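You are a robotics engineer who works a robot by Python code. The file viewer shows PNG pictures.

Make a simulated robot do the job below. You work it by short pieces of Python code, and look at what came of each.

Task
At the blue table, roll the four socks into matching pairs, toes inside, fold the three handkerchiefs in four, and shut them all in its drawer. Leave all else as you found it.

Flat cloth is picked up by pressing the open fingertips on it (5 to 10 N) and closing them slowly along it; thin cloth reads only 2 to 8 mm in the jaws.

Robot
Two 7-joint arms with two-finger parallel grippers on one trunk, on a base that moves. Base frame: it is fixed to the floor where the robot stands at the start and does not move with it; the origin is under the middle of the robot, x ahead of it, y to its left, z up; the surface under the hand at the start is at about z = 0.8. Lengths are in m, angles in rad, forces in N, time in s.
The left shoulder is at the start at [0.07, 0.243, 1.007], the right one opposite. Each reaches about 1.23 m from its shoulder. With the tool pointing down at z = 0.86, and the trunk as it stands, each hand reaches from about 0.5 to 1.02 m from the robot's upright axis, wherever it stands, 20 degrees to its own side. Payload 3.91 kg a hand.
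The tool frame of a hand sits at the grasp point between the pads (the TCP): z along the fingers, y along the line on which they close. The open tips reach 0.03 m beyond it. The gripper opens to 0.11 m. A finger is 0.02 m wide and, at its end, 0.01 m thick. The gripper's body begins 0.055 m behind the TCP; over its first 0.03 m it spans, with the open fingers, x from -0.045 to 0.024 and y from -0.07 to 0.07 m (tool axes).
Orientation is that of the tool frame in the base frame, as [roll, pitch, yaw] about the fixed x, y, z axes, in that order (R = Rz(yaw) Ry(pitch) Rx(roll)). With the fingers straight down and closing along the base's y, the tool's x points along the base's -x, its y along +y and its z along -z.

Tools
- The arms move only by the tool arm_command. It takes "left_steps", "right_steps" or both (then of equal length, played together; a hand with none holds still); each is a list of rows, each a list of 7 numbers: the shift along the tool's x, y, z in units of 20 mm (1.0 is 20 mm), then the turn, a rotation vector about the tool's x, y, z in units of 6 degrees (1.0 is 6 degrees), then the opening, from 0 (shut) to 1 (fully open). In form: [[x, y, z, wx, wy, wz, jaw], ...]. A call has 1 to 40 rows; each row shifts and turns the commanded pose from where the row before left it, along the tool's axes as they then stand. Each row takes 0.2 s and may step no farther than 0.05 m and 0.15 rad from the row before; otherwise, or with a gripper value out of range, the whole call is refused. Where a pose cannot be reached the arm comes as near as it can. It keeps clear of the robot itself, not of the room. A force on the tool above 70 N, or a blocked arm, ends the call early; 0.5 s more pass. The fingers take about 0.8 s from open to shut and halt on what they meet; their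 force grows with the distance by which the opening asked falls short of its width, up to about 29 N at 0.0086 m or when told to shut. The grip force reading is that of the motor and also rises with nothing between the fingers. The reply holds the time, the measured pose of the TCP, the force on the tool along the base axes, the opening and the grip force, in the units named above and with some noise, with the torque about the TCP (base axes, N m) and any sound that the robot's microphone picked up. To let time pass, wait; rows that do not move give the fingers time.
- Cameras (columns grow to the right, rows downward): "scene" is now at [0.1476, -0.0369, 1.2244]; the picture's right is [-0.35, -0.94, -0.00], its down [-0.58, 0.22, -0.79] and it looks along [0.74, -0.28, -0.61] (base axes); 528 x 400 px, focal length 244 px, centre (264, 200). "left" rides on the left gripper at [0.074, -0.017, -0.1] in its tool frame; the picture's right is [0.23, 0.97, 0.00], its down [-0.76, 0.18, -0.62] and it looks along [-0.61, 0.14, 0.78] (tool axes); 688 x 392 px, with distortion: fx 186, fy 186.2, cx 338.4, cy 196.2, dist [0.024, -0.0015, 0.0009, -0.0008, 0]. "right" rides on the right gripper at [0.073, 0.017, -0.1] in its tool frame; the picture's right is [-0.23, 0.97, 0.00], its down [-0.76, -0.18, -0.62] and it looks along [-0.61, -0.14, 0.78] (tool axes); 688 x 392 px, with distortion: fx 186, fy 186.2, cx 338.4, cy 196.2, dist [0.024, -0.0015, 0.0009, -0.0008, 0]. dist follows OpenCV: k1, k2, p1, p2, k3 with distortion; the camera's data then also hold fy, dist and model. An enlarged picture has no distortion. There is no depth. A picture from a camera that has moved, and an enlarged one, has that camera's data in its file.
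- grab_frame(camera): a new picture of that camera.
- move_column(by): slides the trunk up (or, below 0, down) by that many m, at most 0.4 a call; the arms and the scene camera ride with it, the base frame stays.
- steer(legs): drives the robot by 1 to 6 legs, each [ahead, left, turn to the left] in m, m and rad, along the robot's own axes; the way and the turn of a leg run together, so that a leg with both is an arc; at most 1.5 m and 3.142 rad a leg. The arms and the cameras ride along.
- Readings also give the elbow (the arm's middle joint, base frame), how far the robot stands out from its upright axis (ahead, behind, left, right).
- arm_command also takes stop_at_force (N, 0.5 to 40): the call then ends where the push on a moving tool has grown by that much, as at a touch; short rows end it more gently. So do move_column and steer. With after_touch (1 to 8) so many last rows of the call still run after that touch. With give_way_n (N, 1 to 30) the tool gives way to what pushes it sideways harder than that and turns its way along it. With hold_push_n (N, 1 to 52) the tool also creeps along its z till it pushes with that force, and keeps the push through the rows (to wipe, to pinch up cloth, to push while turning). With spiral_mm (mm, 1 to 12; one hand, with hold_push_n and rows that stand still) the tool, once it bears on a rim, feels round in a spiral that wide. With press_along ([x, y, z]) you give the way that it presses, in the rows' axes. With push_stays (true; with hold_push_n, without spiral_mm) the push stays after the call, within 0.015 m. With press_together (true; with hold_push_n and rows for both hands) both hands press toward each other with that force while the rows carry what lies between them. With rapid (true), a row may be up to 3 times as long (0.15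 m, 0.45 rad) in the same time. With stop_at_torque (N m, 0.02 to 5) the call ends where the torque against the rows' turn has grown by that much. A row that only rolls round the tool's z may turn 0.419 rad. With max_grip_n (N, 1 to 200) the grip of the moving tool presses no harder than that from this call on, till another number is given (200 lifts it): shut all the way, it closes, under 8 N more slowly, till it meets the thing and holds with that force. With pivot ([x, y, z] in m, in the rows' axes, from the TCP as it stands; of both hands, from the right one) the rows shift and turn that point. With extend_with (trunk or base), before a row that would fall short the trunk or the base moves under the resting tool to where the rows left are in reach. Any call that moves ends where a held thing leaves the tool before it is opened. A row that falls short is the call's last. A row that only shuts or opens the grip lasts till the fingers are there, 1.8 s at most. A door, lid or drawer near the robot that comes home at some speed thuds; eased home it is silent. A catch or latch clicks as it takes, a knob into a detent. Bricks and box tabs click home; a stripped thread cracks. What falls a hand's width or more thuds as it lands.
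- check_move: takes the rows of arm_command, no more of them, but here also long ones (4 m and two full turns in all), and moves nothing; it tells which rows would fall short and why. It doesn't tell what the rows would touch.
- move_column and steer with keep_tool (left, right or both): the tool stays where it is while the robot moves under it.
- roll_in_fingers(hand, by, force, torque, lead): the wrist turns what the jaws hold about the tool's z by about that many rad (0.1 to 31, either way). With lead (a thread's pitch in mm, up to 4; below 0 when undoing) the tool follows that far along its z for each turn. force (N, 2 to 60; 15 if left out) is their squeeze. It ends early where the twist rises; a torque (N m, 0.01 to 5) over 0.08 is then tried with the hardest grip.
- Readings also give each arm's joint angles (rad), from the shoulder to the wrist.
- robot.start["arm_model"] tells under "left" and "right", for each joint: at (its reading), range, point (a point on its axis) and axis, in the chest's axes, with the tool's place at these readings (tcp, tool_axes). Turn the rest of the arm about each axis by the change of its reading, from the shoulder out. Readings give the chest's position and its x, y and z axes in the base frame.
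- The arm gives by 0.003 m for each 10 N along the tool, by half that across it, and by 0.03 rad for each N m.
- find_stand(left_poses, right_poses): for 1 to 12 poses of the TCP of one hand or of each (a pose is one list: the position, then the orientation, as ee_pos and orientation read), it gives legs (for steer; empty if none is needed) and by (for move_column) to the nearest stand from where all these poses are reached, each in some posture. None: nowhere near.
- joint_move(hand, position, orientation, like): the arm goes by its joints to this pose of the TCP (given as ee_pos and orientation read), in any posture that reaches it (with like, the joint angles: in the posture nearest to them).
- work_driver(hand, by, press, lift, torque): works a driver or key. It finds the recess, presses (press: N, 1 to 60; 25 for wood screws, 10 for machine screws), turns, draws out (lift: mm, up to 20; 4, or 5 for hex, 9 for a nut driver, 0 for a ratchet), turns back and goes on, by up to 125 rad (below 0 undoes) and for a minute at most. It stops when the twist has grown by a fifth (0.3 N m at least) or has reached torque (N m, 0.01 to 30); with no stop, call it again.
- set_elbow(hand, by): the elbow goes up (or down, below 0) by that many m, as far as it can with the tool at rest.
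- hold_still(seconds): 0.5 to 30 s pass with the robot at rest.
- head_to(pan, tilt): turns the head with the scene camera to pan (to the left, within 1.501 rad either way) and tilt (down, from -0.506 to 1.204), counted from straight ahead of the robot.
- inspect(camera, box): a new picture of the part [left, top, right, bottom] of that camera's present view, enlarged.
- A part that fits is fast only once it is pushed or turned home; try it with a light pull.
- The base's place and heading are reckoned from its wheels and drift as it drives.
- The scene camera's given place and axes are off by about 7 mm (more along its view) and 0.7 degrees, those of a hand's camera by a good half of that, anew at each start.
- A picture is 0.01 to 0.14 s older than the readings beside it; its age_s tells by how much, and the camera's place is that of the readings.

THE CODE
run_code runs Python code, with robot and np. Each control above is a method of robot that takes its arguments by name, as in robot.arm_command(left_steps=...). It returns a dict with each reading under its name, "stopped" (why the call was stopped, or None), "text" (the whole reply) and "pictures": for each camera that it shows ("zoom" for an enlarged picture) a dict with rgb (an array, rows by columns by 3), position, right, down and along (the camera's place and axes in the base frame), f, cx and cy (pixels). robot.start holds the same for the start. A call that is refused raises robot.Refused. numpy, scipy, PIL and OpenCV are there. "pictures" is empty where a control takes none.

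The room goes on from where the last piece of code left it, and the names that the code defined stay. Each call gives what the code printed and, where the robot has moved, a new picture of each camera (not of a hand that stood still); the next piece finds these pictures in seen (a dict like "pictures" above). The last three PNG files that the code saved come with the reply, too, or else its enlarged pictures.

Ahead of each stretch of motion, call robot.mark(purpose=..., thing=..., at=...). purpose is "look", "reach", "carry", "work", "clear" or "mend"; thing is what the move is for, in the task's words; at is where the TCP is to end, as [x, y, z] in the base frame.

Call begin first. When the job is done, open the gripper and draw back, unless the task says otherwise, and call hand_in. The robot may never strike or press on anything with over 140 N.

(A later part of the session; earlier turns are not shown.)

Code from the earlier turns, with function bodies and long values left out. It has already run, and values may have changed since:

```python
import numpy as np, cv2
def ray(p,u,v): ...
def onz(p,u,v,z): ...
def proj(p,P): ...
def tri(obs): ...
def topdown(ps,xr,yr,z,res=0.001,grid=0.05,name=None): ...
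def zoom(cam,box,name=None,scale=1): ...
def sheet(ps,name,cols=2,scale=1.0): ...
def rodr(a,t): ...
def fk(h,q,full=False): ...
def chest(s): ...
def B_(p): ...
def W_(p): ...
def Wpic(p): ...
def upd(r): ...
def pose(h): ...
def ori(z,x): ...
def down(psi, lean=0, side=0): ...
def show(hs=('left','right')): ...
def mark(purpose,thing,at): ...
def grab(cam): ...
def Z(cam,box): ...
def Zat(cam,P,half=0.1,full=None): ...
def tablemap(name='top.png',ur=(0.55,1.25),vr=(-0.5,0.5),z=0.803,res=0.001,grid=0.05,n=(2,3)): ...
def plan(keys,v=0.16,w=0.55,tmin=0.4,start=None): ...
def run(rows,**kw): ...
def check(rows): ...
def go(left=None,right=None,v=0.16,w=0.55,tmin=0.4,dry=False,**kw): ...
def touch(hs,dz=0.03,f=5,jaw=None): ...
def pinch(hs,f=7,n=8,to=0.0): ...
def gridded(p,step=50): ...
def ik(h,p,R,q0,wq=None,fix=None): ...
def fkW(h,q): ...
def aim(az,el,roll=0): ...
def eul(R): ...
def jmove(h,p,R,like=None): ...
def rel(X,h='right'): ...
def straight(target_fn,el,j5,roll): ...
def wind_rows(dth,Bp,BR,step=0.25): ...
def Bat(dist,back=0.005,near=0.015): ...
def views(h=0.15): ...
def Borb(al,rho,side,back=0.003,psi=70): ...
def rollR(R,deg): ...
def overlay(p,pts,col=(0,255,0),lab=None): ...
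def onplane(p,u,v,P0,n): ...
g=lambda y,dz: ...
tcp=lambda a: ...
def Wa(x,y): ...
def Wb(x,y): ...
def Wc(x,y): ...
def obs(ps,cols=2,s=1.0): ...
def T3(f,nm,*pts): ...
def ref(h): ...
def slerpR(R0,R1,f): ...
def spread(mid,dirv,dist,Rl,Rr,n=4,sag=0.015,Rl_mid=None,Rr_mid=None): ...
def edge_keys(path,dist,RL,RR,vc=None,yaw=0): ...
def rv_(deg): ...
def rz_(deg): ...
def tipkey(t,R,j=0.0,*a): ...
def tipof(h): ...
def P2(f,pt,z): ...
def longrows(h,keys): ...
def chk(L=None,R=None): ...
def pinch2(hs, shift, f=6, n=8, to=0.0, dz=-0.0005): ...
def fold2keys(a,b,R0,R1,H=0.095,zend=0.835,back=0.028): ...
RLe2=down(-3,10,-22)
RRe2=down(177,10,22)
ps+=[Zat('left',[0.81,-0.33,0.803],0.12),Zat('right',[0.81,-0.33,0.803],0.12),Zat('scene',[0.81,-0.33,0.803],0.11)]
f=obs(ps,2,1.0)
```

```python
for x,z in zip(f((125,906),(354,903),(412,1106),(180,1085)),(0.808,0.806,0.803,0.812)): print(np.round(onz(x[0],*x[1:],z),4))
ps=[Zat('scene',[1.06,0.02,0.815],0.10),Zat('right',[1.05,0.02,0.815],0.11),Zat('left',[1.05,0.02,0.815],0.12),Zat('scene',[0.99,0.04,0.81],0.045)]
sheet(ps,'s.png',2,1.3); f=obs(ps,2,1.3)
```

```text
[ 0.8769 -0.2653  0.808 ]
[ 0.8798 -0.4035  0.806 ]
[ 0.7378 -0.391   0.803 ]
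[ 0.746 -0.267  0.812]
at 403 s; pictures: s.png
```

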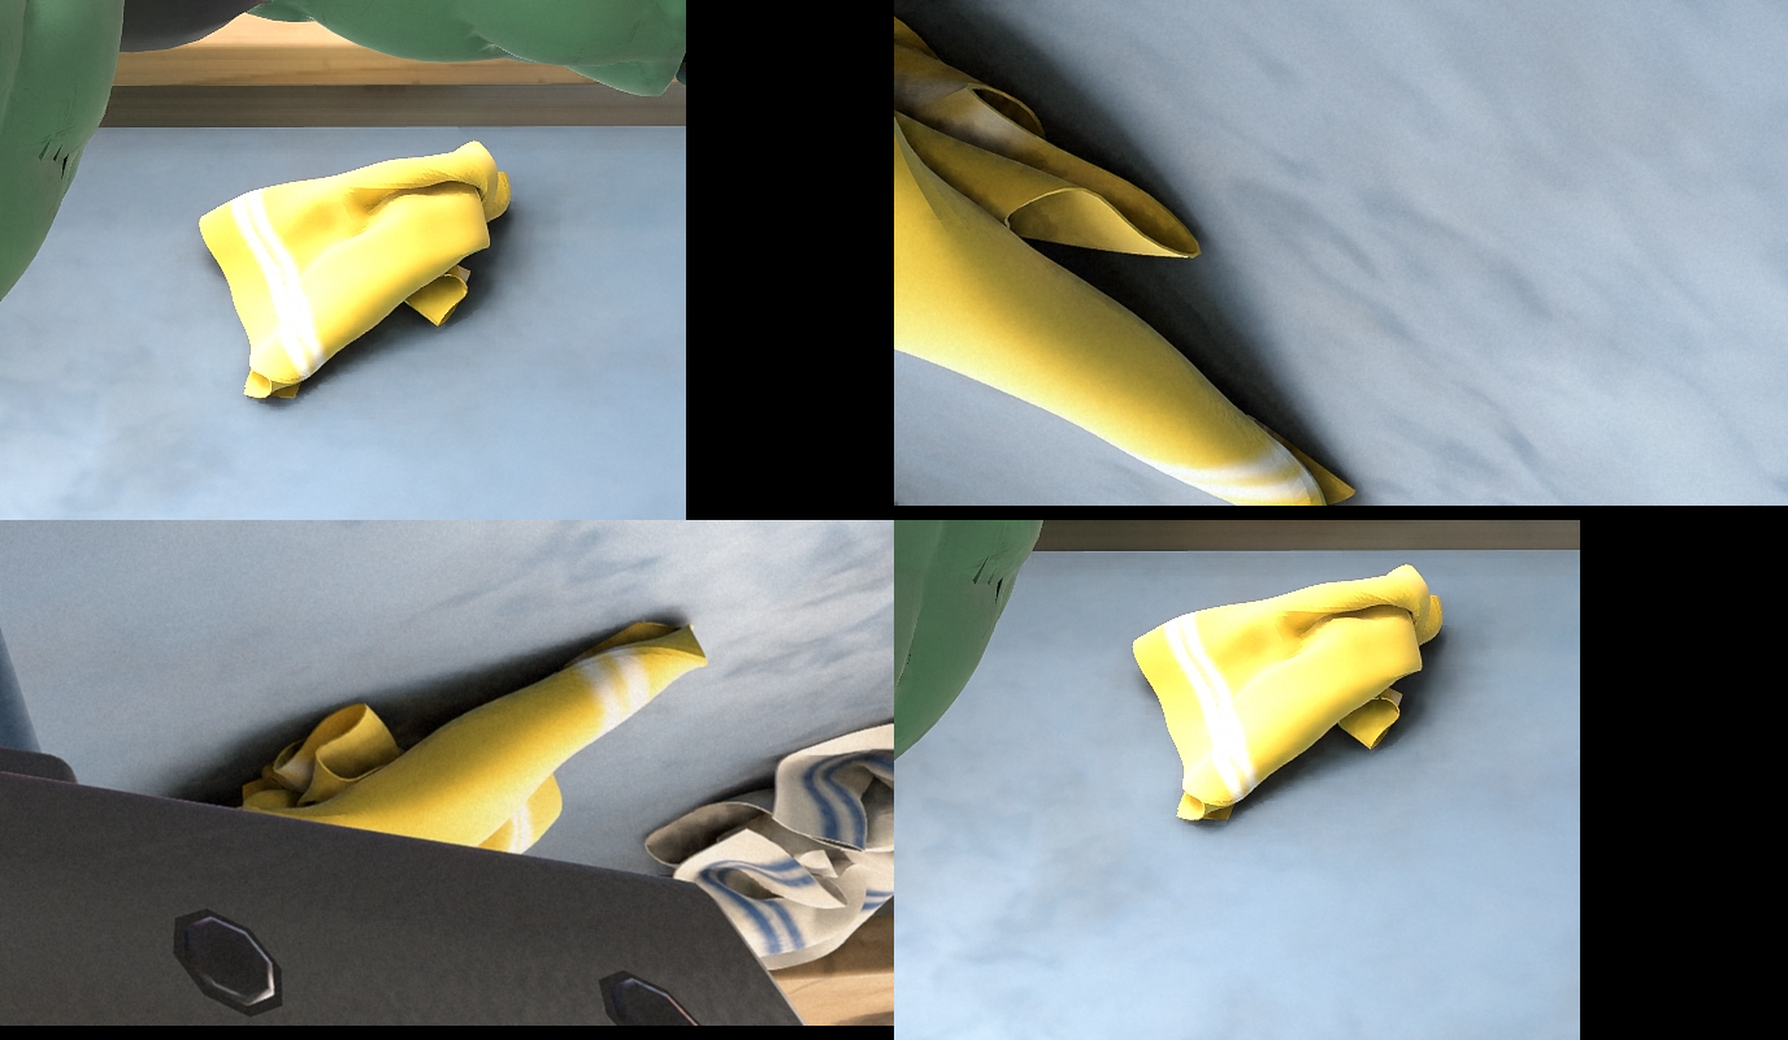

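```python
mark('reach','yellow handkerchief, its near tip',(0.96,0.04,0.90))
L=[tipkey((0.82,-0.17,0.93),down(-30,8),0.03,1.7),tipkey((0.965,0.03,0.865),down(-70,5),0.03,2.2)]
Rk=[tipkey((0.93,-0.33,0.93),down(115,25),0.03,1.7),tipkey((0.97,-0.17,0.90),down(60,45),0.03,2.2)]
go(left=L,right=Rk,w=0.8,dry=True)
r=go(left=L,right=Rk,w=0.8); show()
ps=[Zat('left',[0.985,0.04,0.81],0.045),Zat('right',[1.03,0.0,0.815],0.08),Zat('left',[1.05,0.04,0.815],0.10),Zat('right',[0.985,0.04,0.81],0.04)]
sheet(ps,'s.png',2,1.3); f=obs(ps,2,1.3)
```

```text
20 rows; every row is in reach
["left joints allow a turn about the tool's z of: [2.793, -3.142]", "right joints allow a turn about the tool's z of: [4.189, -2.618]"]
left p [0.9619 0.0316 0.8945] z [ 0.03 -0.08 -1.  ] x [-0.34  0.94 -0.09] w 0.029 gf 0.1 F [ 0.5 -0.3 -0.1] q [ 1.54  0.51 -1.83  1.63  1.52 -1.2  -0.08] elb [0.71 0.47 1.23]
right p [ 0.9608 -0.189   0.9202] z [ 0.35  0.61 -0.71] x [-0.36 -0.61 -0.71] w 0.0286 gf 0.0 F [-0.6 -1.   0.4] q [ 1.66  0.88 -2.08  1.83  1.73 -0.36 -0.28] elb [ 0.58 -0.65  1.27]
t 408.6 stopped None
at 409 s; pictures: scene, right, left, s.png
```

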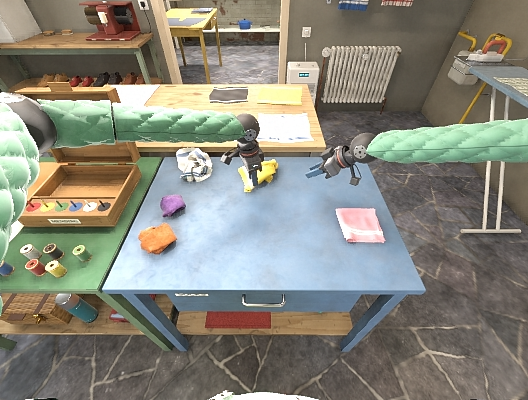

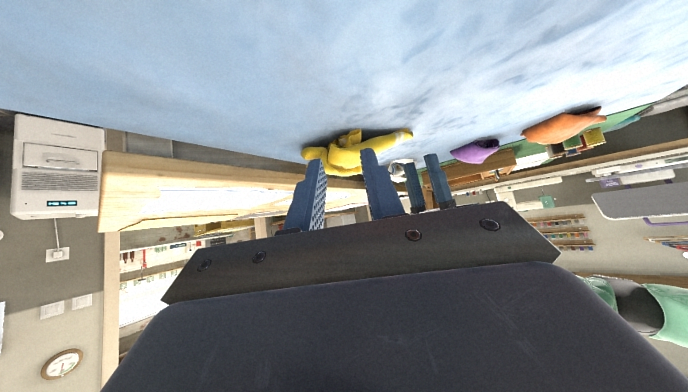

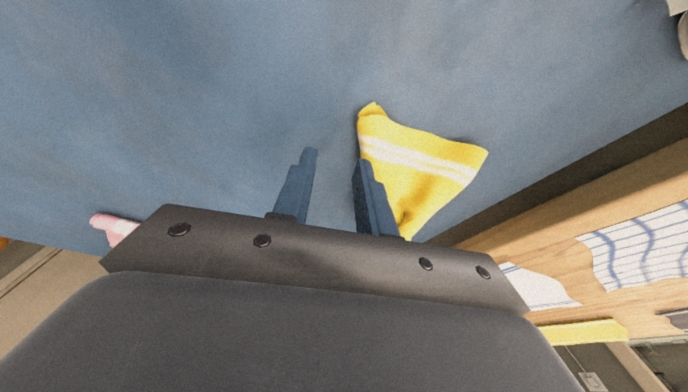

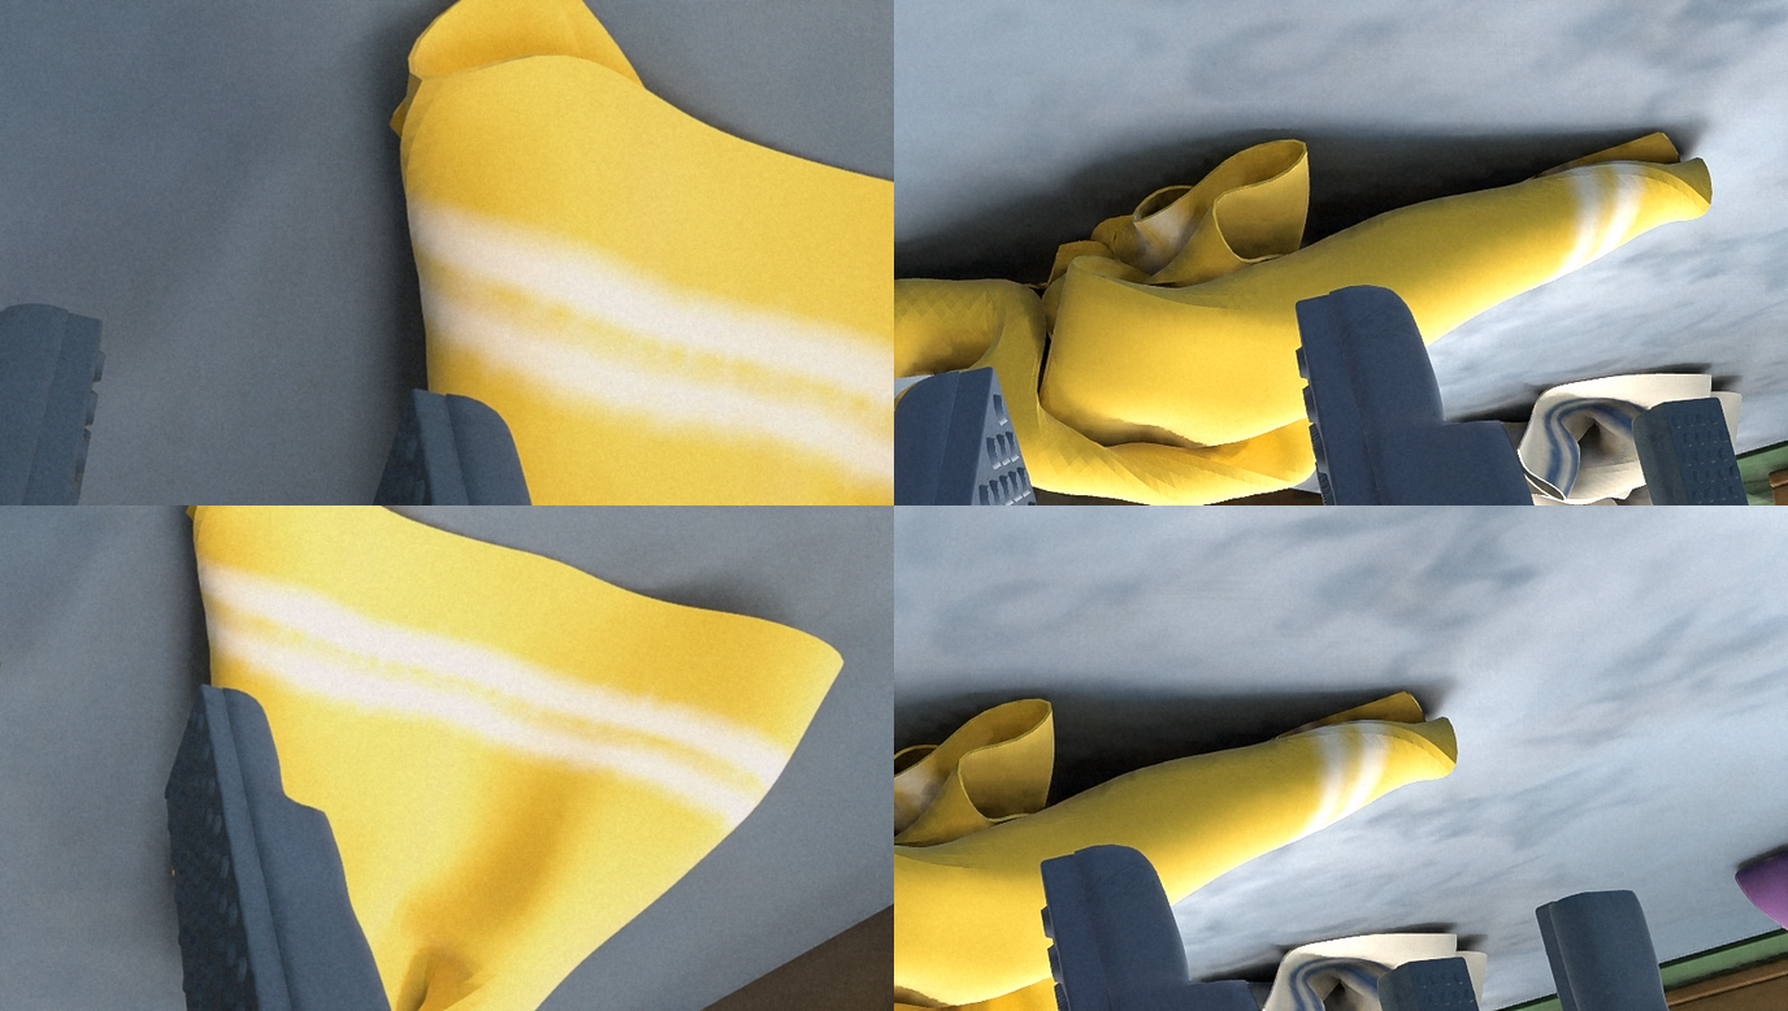

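```python
ps=[Z('left',[325,85,440,150]),Z('right',[350,105,465,170]),Z('left',[420,115,535,180]),Z('right',[285,110,400,175])]
sheet(ps,'s.png',2,1.3); f=obs(ps,2,1.3)
```

```text
at 409 s; pictures: s.png
```

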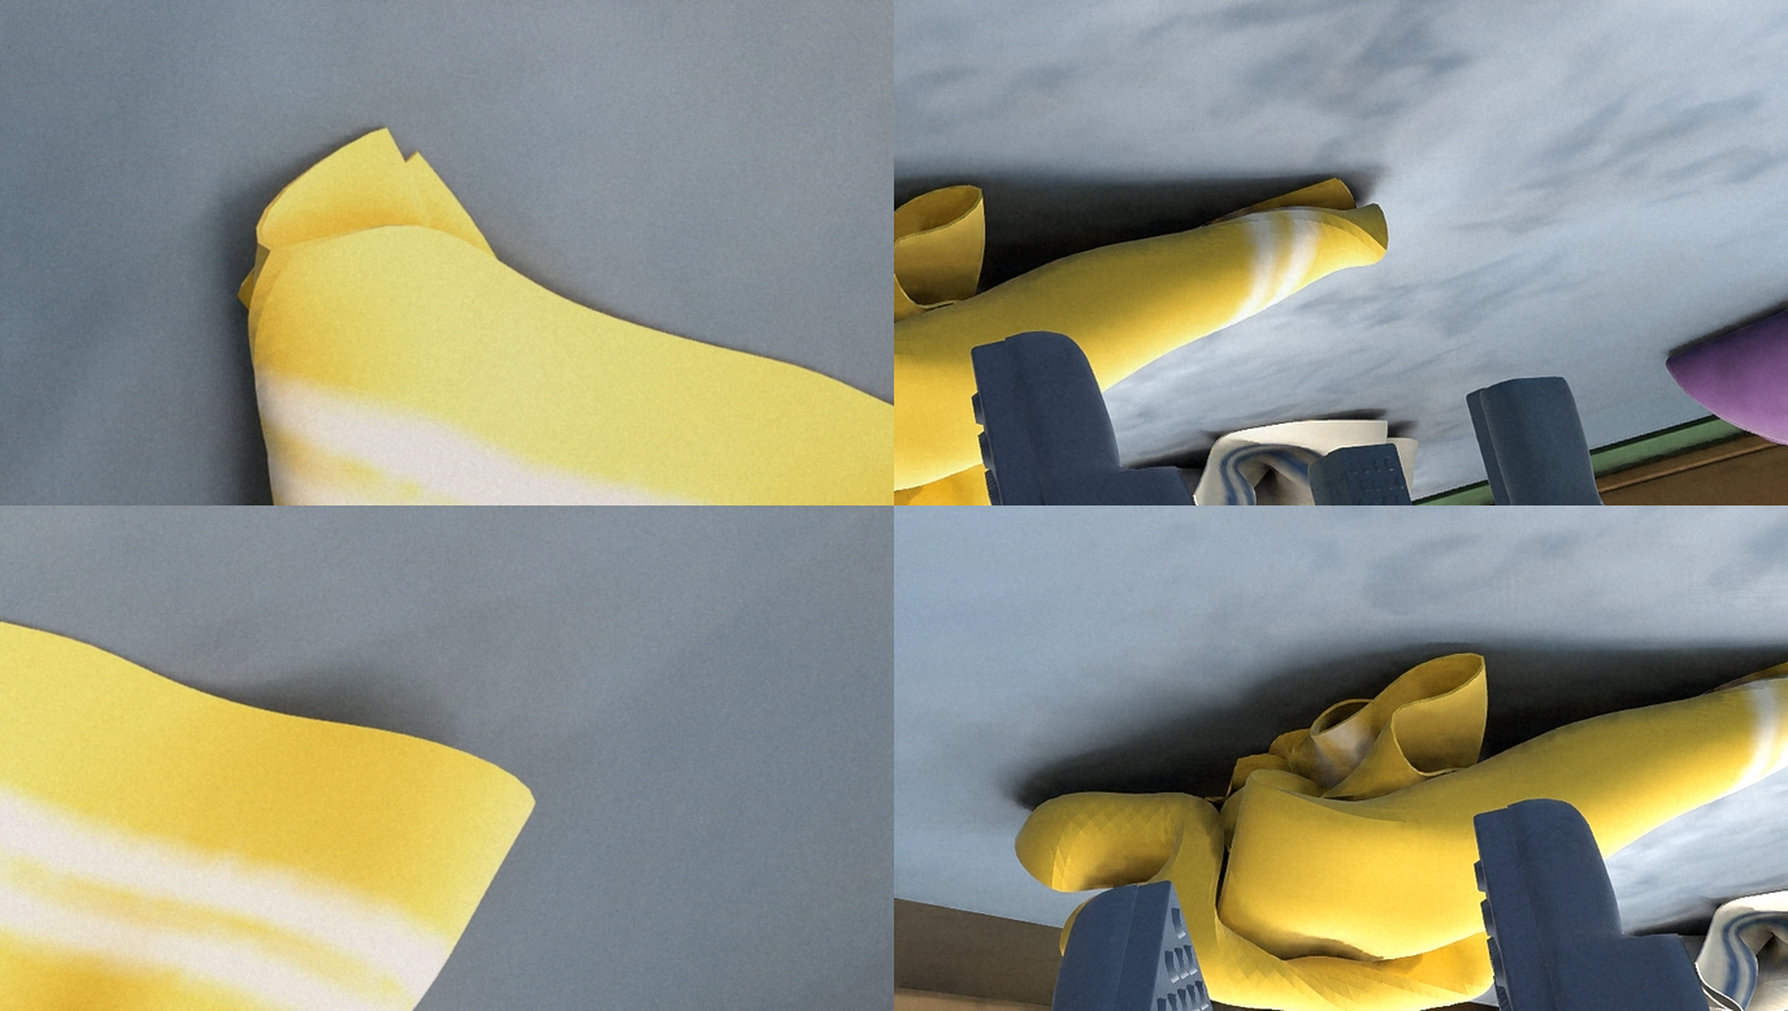

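```python
Lp={'a':(387,129),'b':(417,153),'c':(258,232),'d':(238,294),'e':(405,226),'g':(495,257)}
ims=[]
import cv2
pr=ps[1]; img=pr['rgb'].copy()
for k,pt in Lp.items():
    x=f(pt)[0]
    for z in (0.801,0.806,0.811,0.816,0.821,0.826,0.831):
        P=onz(x[0],x[1],x[2],z); q=proj(pr,P)
        cv2.circle(img,(int(q[0]),int(q[1])),2,(255,0,0) if z<0.802 else (0,0,255),-1)
        if z<0.802: cv2.putText(img,k,(int(q[0])-3,int(q[1])-6),0,0.5,(255,0,0),1); print(k,np.round(P,4))
from PIL import Image
Image.fromarray(img[60:300,200:520]).resize((1280,960),Image.LANCZOS).save('s.png')
```

```text
a [0.9735 0.0726 0.801 ]
b [0.9783 0.0725 0.801 ]
c [0.968  0.0545 0.801 ]
d [0.9706 0.0468 0.801 ]
e [0.9828 0.0652 0.801 ]
g [0.9948 0.0686 0.801 ]
at 409 s; pictures: s.png
```

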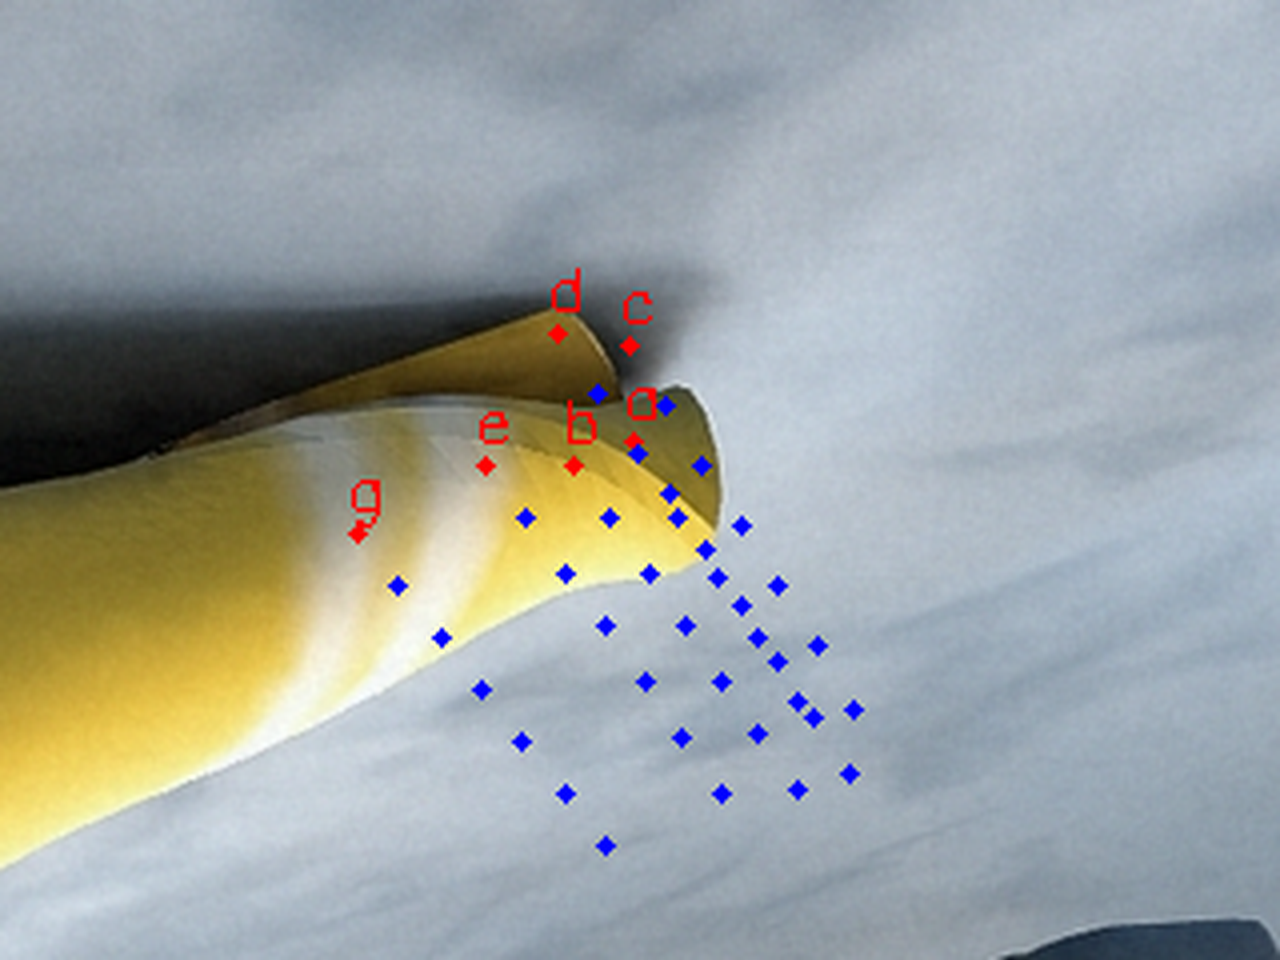

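```python
Ry=down(-80,0,0)
mark('reach','yellow handkerchief, its near tip',(0.978,0.056,0.832))
r=go(left=[tipkey((0.974,0.052,0.835),Ry,0.04,0.7),tipkey((0.977,0.056,0.809),Ry,0.04,0.6)])
r=touch(['left'],0.012,3); show()
r=pinch2(['left'],{'left':(0.004,0,0)},f=5,n=6); show()
ps=[Zat('left',tipof('left'),0.05),Zat('right',tipof('left'),0.05)]
sheet(ps,'s.png',2,1.0)
```

```text
["left joints allow a turn about the tool's z of: [2.618, -3.316]"]
["left joints allow a turn about the tool's z of: [2.618, -3.316]", "stopped in row 3 (left hand): the force on the tool changed by as much as was asked; the commanded pose now lies on the row's line, as far along as the tool got"]
left p [0.9777 0.0558 0.8323] z [ 0. -0. -1.] x [-0.18  0.98 -0.  ] w 0.041 gf 0.0 F [ 0.1 -0.2  1.9] q [ 1.49  0.48 -1.88  1.54  1.5  -1.21 -0.31] elb [0.71 0.45 1.21]
right p [ 0.9611 -0.1889  0.9198] z [ 0.35  0.61 -0.71] x [-0.36 -0.61 -0.71] w 0.0286 gf 0.1 F [-0.4 -1.   0.2] q [ 1.67  0.88 -2.08  1.83  1.73 -0.36 -0.28] elb [ 0.58 -0.65  1.27]
t 411.6 stopped stopped in row 3 (left hand): the force on the tool changed by as much as was asked; the commanded pose now lies on the row's line, as far along as the tool got
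["left joints allow a turn about the tool's z of: [2.618, -3.316]"]
left p [0.9816 0.0565 0.8322] z [ 0. -0. -1.] x [-0.18  0.98 -0.  ] w 0.0026 gf 8.3 F [ 0.5 -0.5  4.6] q [ 1.49  0.48 -1.88  1.52  1.5  -1.21 -0.32] elb [0.71 0.45 1.2 ]
right p [ 0.9609 -0.1889  0.92  ] z [ 0.35  0.61 -0.71] x [-0.36 -0.61 -0.71] w 0.0286 gf 0.0 F [-0.4 -1.1  0.2] q [ 1.66  0.88 -2.07  1.83  1.73 -0.36 -0.28] elb [ 0.58 -0.65  1.27]
t 419.0 stopped None
at 419 s; pictures: scene, left, s.png
```

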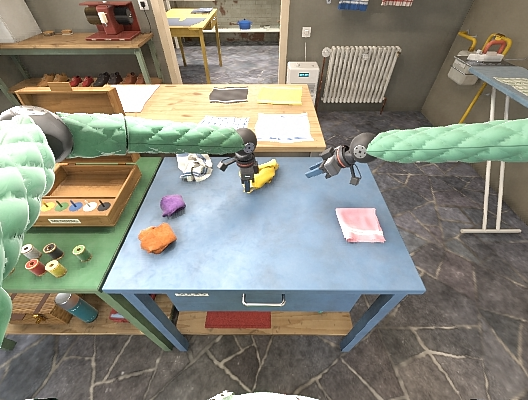

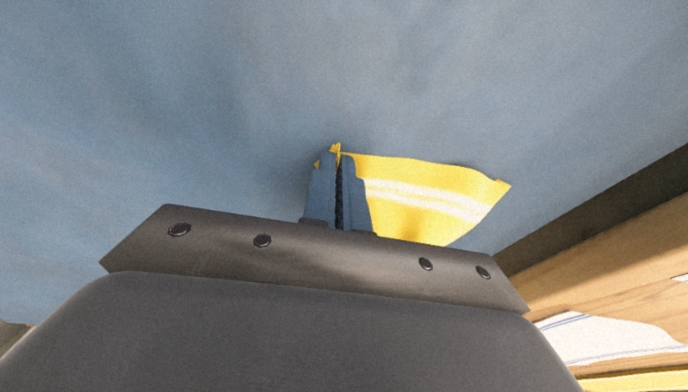

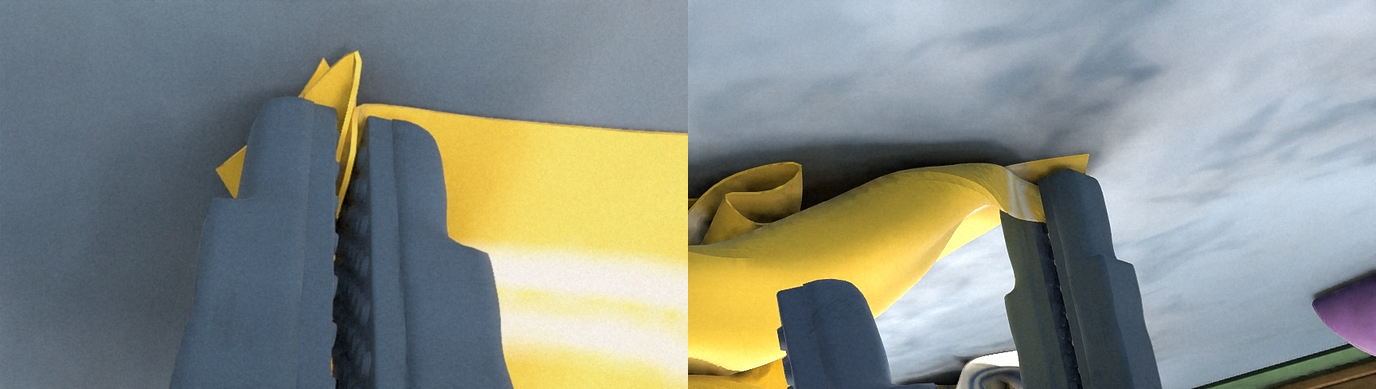

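```python
t=tipof('left')
mark('carry','yellow handkerchief, lift to hang',(0.90,0.06,1.24))
L=[tipkey(t+[0,0,0.004],Ry,0,0.4),tipkey((0.99,0.045,0.95),Ry,0,1.2),tipkey((0.92,0.06,1.20),down(-80,10),0,2.0)]
pR,RR0=pose('right')
Rk=[(pR,RR0,0.03,0.4),tipkey((0.93,-0.17,0.94),down(52,58),0.03,1.2),tipkey((0.83,-0.11,1.02),down(40,88),0.03,2.0)]
go(left=L,right=Rk,dry=True)
r=go(left=L,right=Rk); r=robot.hold_still(seconds=0.8); upd(r); show()
ps=[Zat('scene',[0.92,0.06,1.04],0.2),Zat('right',[0.92,0.06,1.04],0.2),Zat('left',[0.92,0.06,1.1],0.12)]
sheet(ps,'s.png',2,1.3); f=obs(ps,2,1.3)
```

```text
18 rows; every row is in reach
["left joints allow a turn about the tool's z of: [2.618, -3.665]", "right joints allow a turn about the tool's z of: [3.665, -5.411]"]
left p [0.9184 0.0628 1.2278] z [ 0.03 -0.16 -0.99] x [-0.17  0.97 -0.17] w 0.0026 gf 8.5 F [ 0.2  0.2 -0.4] q [ 1.84  0.65 -1.61  1.78  1.83 -1.48 -0.26] elb [0.66 0.53 1.37]
right p [ 0.8063 -0.1302  1.0213] z [ 0.77  0.64 -0.04] x [-0.03 -0.03 -1.  ] w 0.0286 gf 0.0 F [-0.  -1.2 -0.1] q [ 0.47  0.95 -0.84  2.31 -0.11 -0.43  1.05] elb [ 0.39 -0.67  0.97]
t 424.8 stopped None
at 425 s; pictures: scene, right, left, s.png
```

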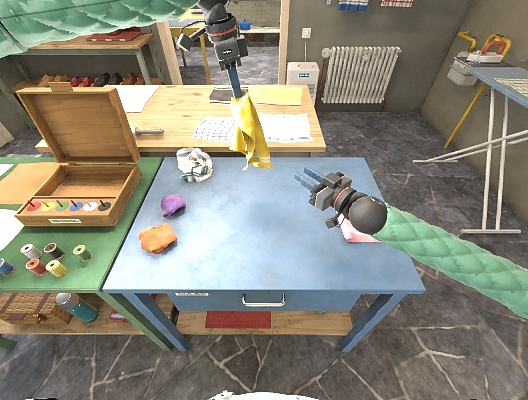

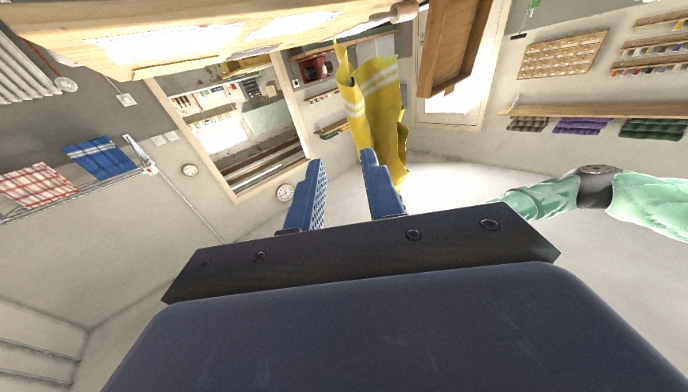

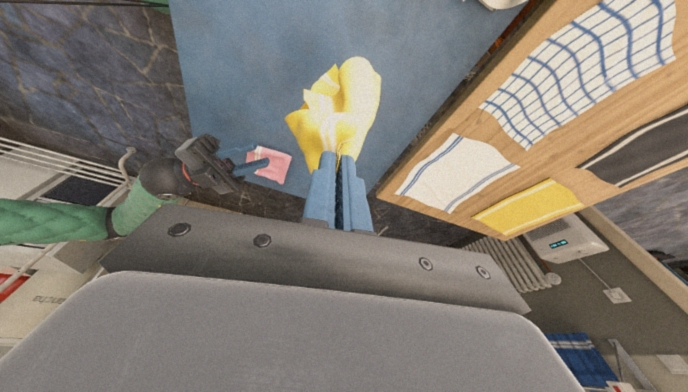

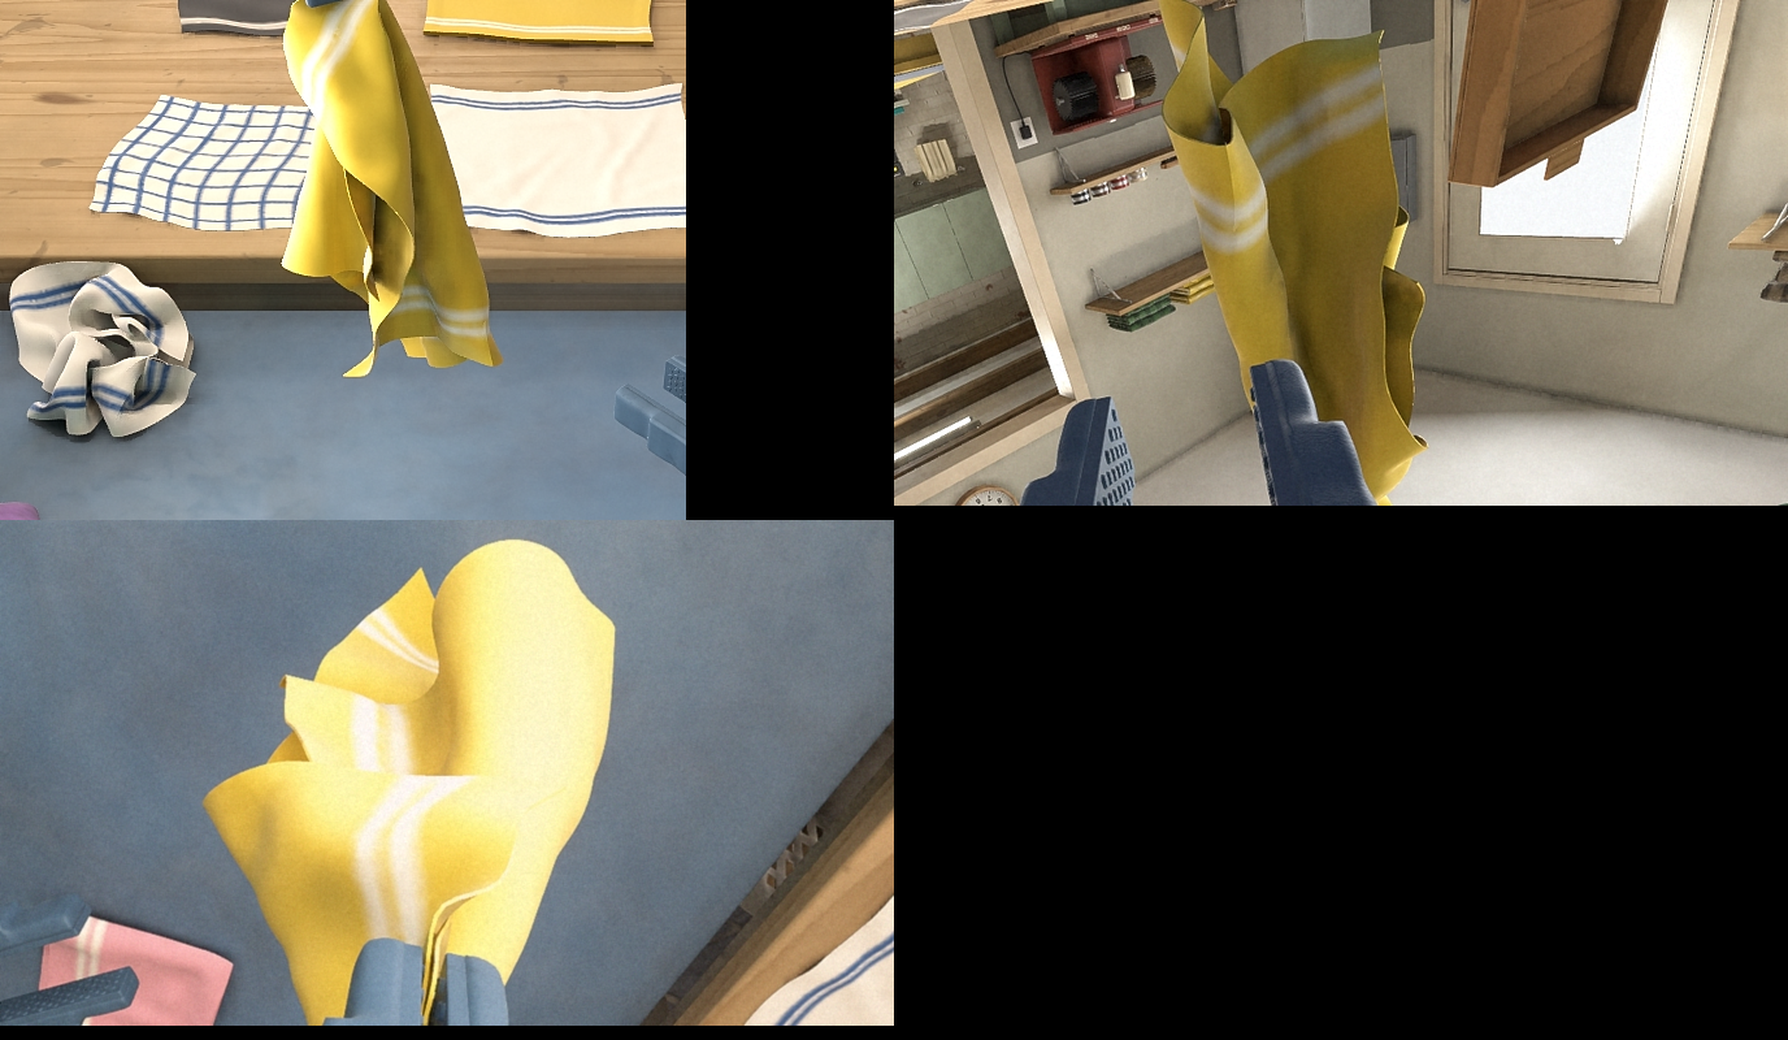

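```python
T3(f,'C1',(345,376),(1383,32),(421,568))
T3(f,'stripe at edge',(1385,85),(365,618))
ps=[Zat('scene',[0.91,0.06,0.95],0.08),Z('right',[320,30,435,95]),Z('left',[290,50,405,115]),Z('right',[320,60,480,150])]
sheet(ps,'s.png',2,1.3); f=obs(ps,2,1.3)
```

```text
C1 [0.9023 0.0656 0.9653] [3.6 1.2 2.7]
stripe at edge [0.8885 0.0492 0.9793] [0. 0.]
at 425 s; pictures: s.png
```

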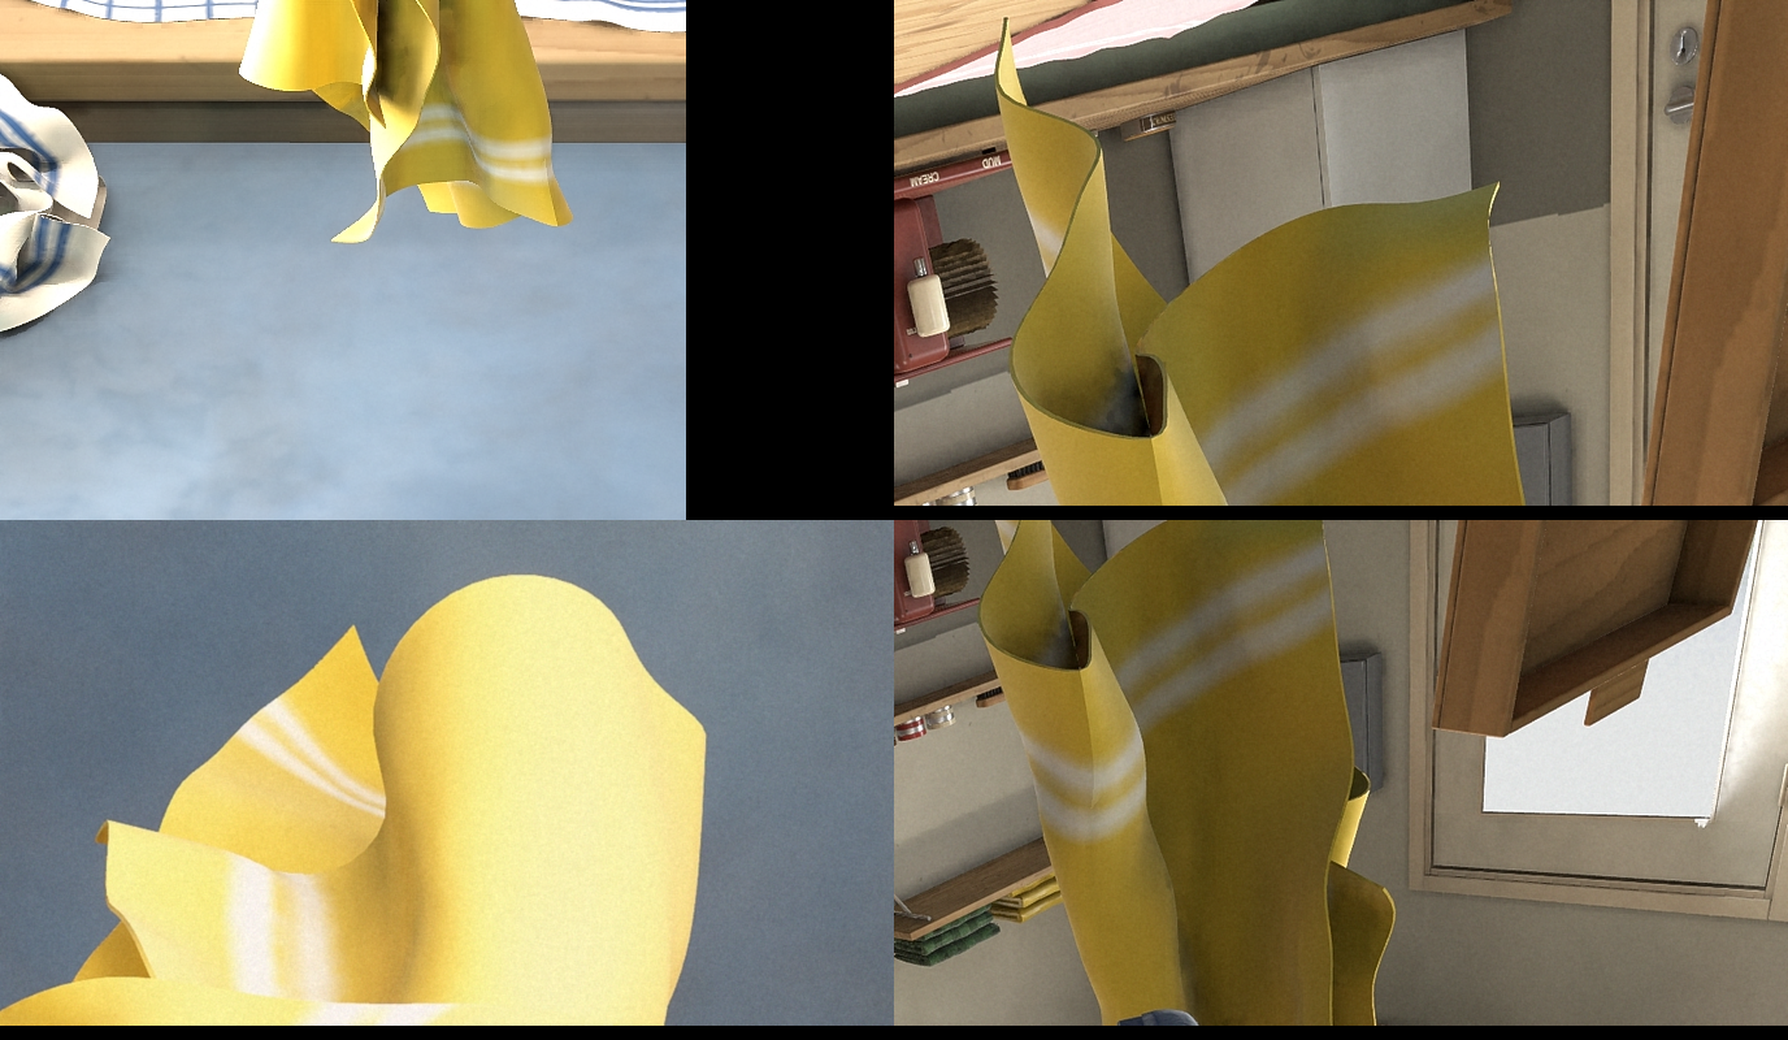

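```python
def curve3(f,A,B,nm=''):
    # A: points in one sheet picture; B: polyline in another; best epipolar match
    B=np.array(B,float); BB=np.concatenate([np.linspace(B[i],B[i+1],25) for i in range(len(B)-1)])
    out=[]
    for a in A:
        oa=f(tuple(a))[0]; best=None
        for b in BB:
            ob=f(tuple(b))[0]; P,res=tri([oa,ob])[:2]; e=float(np.sum(res))
            if best is None or e<best[0]: best=(e,P,b)
        print(nm,a,np.round(best[1],4),round(best[0],4),np.round(best[2])); out.append(best[1])
    return np.array(out)
print(tri(f((332,240),(1498,183))))
H=curve3(f,[(332,240),(365,240),(380,215),(387,190),(440,180),(490,200),(555,225)],[(1498,183),(1440,203),(1330,207),(1280,225),(1230,260),(1170,305),(1140,345),(1165,370),(1160,430)],'hem')
E=curve3(f,[(1490,230),(1500,330),(1520,490)],[(354,626),(300,680),(245,727),(185,780),(160,830)],'edge')
```

```text
(array([0.90149918, 0.06416519, 0.96576726]), [0.0021228254774573185, 0.0021228254774572314])
hem (332, 240) [0.9057 0.0635 0.9648] 0.0 [1464.  195.]
hem (365, 240) [0.9072 0.05   0.9635] 0.0001 [1403.  204.]
hem (380, 215) [0.9254 0.0447 0.962 ] 0.0001 [1297.  219.]
hem (387, 190) [0.9382 0.0421 0.9652] 0.0 [1234.  257.]
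hem (440, 180) [0.937  0.0195 0.9713] 0.0001 [1152.  328.]
hem (490, 200) [ 0.9139 -0.0017  0.9788] 0.0001 [1162.  400.]
hem (555, 225) [ 0.8919 -0.026   0.9806] 0.0054 [1160.  430.]
edge (1490, 230) [0.8945 0.055  0.9697] 0.0 [293. 686.]
edge (1500, 330) [0.8876 0.0474 0.9825] 0.0 [242. 729.]
edge (1520, 490) [0.8801 0.041  1.0043] 0.0 [184. 782.]
at 425 s; pictures: none, as the robot has not moved
```

```python
Rg=down(4,90)
mark('reach','yellow handkerchief, hanging corner',(0.882,0.048,0.982))
Rk=[tipkey((0.825,-0.02,1.0),down(20,89),0.04,0.9),tipkey((0.858,0.045,0.983),Rg,0.04,1.0)]
go(right=Rk,dry=True)
r=go(right=Rk); show()
ps=[Zat('right',[0.90,0.048,0.98],0.05),Zat('scene',[0.90,0.05,0.98],0.08),Zat('left',[0.90,0.05,0.98],0.08)]
sheet(ps,'s.png',2,1.3); f=obs(ps,2,1.3)
```

```text
10 rows; every row is in reach
["right joints allow a turn about the tool's z of: [1.571, -5.585]"]
left p [0.9185 0.0654 1.2276] z [ 0.03 -0.16 -0.99] x [-0.17  0.97 -0.17] w 0.0026 gf 8.7 F [ 0.5 -0.  -0.2] q [ 1.85  0.65 -1.62  1.78  1.84 -1.47 -0.26] elb [0.66 0.53 1.38]
right p [0.8282 0.0426 0.9834] z [1.   0.07 0.  ] x [ 0.    0.01 -1.  ] w 0.0387 gf 0.1 F [-0.3 -1.4  0.1] q [ 0.34  0.28 -0.9   2.14 -0.78 -1.11  0.99] elb [ 0.42 -0.37  0.77]
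t 428.2 stopped None
at 428 s; pictures: scene, right, s.png
```

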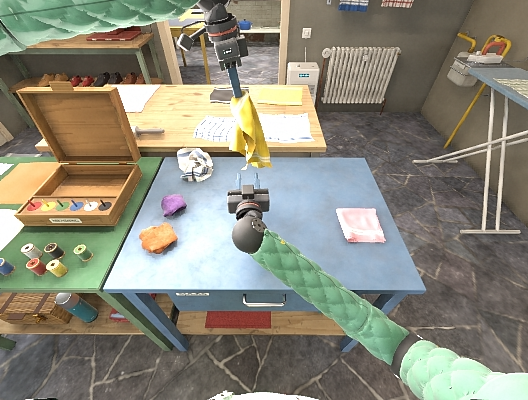

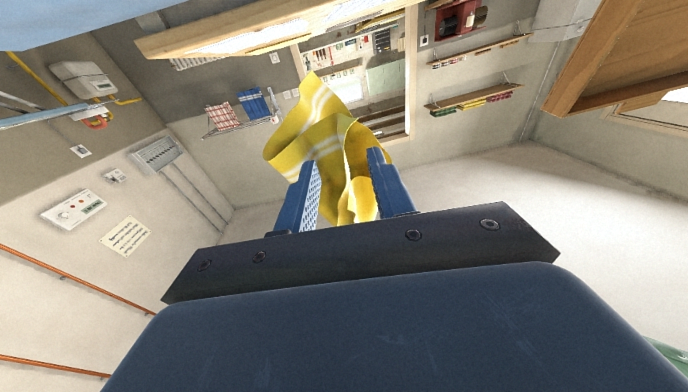

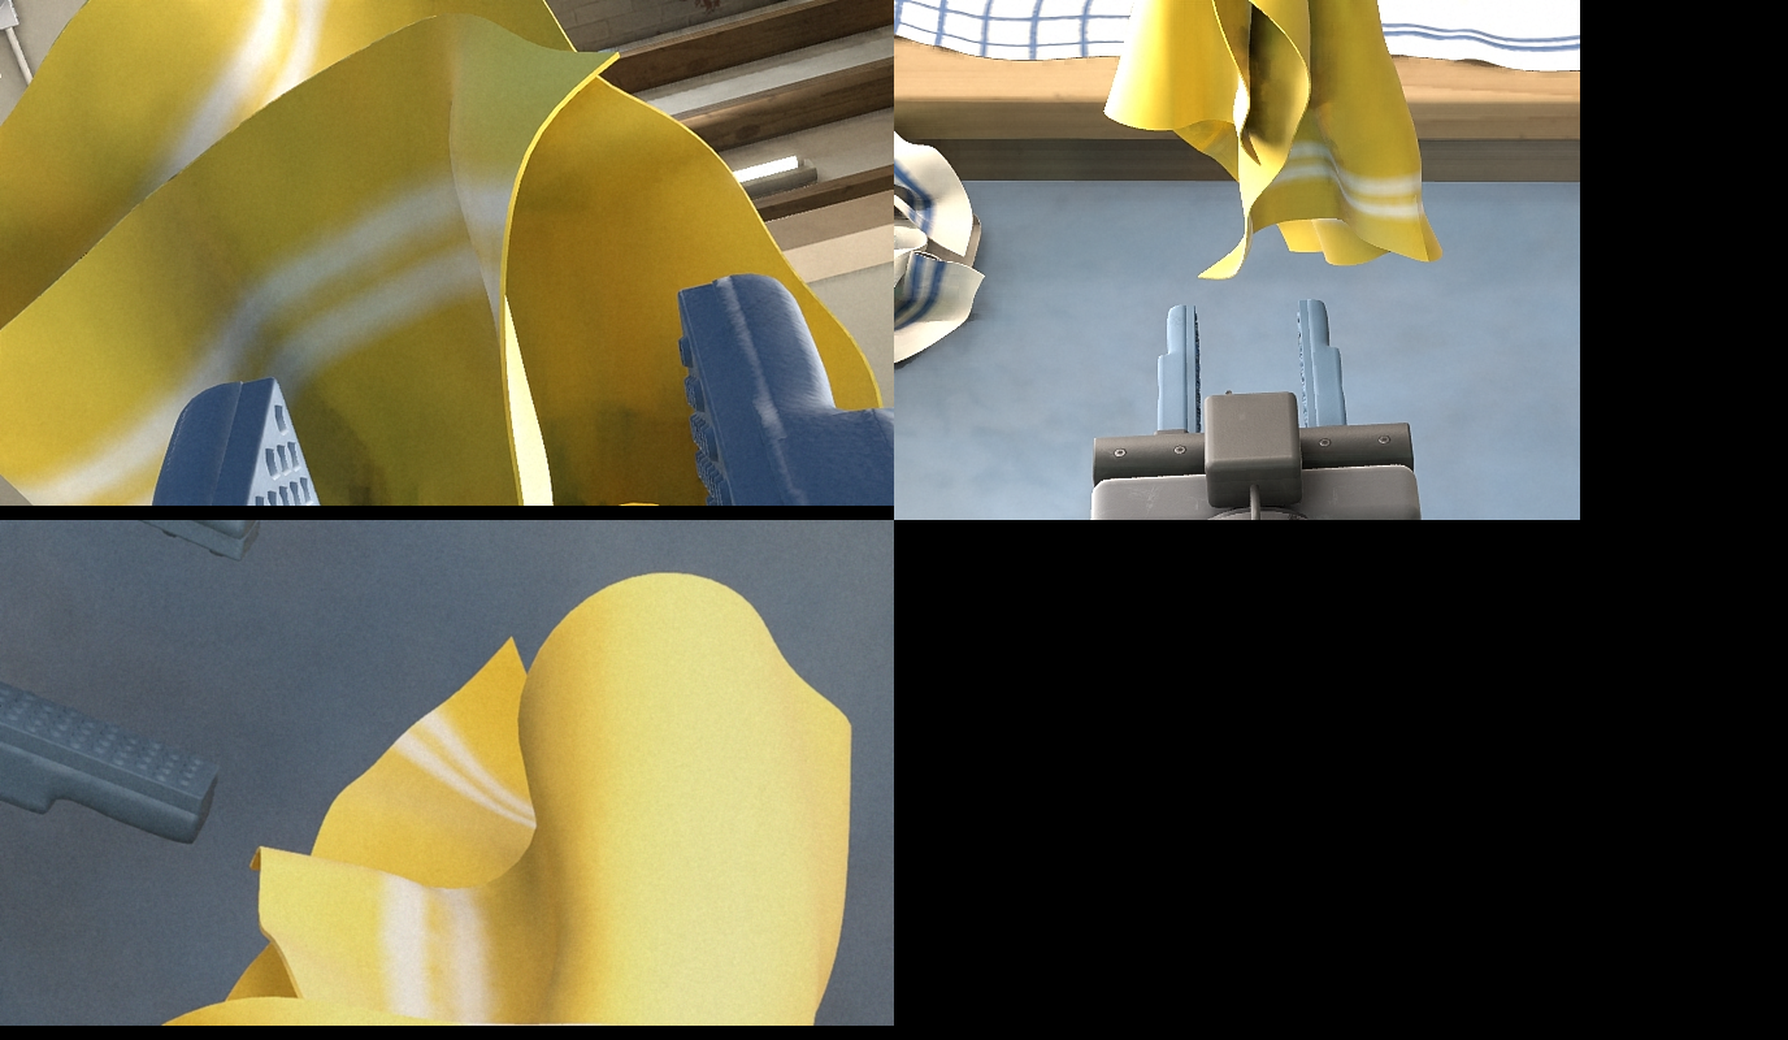

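```python
T3(f,'C1',(619,55),(1198,276),(512,637))
E=curve3(f,[(560,110),(520,170),(505,260),(505,380)],[(512,637),(460,683),(405,735),(335,797),(312,852)],'edge')
print(tipof('right'))
```

```text
C1 [0.9049 0.0713 0.9646] [2.1 3.5 1.6]
edge (560, 110) [0.899  0.0649 0.9665] 0.0 [475. 670.]
edge (520, 170) [0.8948 0.0588 0.9706] 0.0 [444. 698.]
edge (505, 260) [0.8911 0.0547 0.9793] 0.0 [416. 724.]
edge (505, 380) [0.8869 0.0514 0.9924] 0.0001 [385. 753.]
[0.85807928 0.0447854  0.98346576]
at 428 s; pictures: none, as the robot has not moved
```

```python
r=go(right=[tipkey((0.917,0.052,0.980),Rg,0.036,0.9)])
r=go(right=[(None,None,0.0,1.0)]); r=go(right=[(None,None,0.0,0.4)]); show()
ps=[Zat('right',tipof('right'),0.05),Zat('scene',tipof('right'),0.08)]
sheet(ps,'s.png',2,1.3)
```

```text
["right joints allow a turn about the tool's z of: [1.571, -5.585]", 'the right forearm leant on something, up to 26 N', 'stops so far: 1', 'stopped in row 5 (right hand): the arm was blocked (forearm on something outside); the commanded pose is now the measured one']
["right joints allow a turn about the tool's z of: [1.571, -5.585]", 'the right forearm leant on something, up to 9 N', 'stops so far: 1']
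["right joints allow a turn about the tool's z of: [1.571, -5.585]", 'the right forearm leant on something, up to 4 N', 'stops so far: 1']
left p [0.9184 0.0653 1.2276] z [ 0.03 -0.16 -0.99] x [-0.17  0.97 -0.17] w 0.0026 gf 8.4 F [0.3 0.  0. ] q [ 1.85  0.64 -1.62  1.78  1.84 -1.48 -0.26] elb [0.66 0.53 1.38]
right p [0.8652 0.0472 0.9807] z [1.   0.07 0.  ] x [ 0. -0. -1.] w 0.0016 gf 28.5 F [-0.5 -1.4 -0.2] q [ 0.39  0.26 -0.88  2.07 -0.76 -1.08  1.  ] elb [ 0.44 -0.36  0.77]
t 432.3 stopped None
at 432 s; pictures: scene, right, s.png
```

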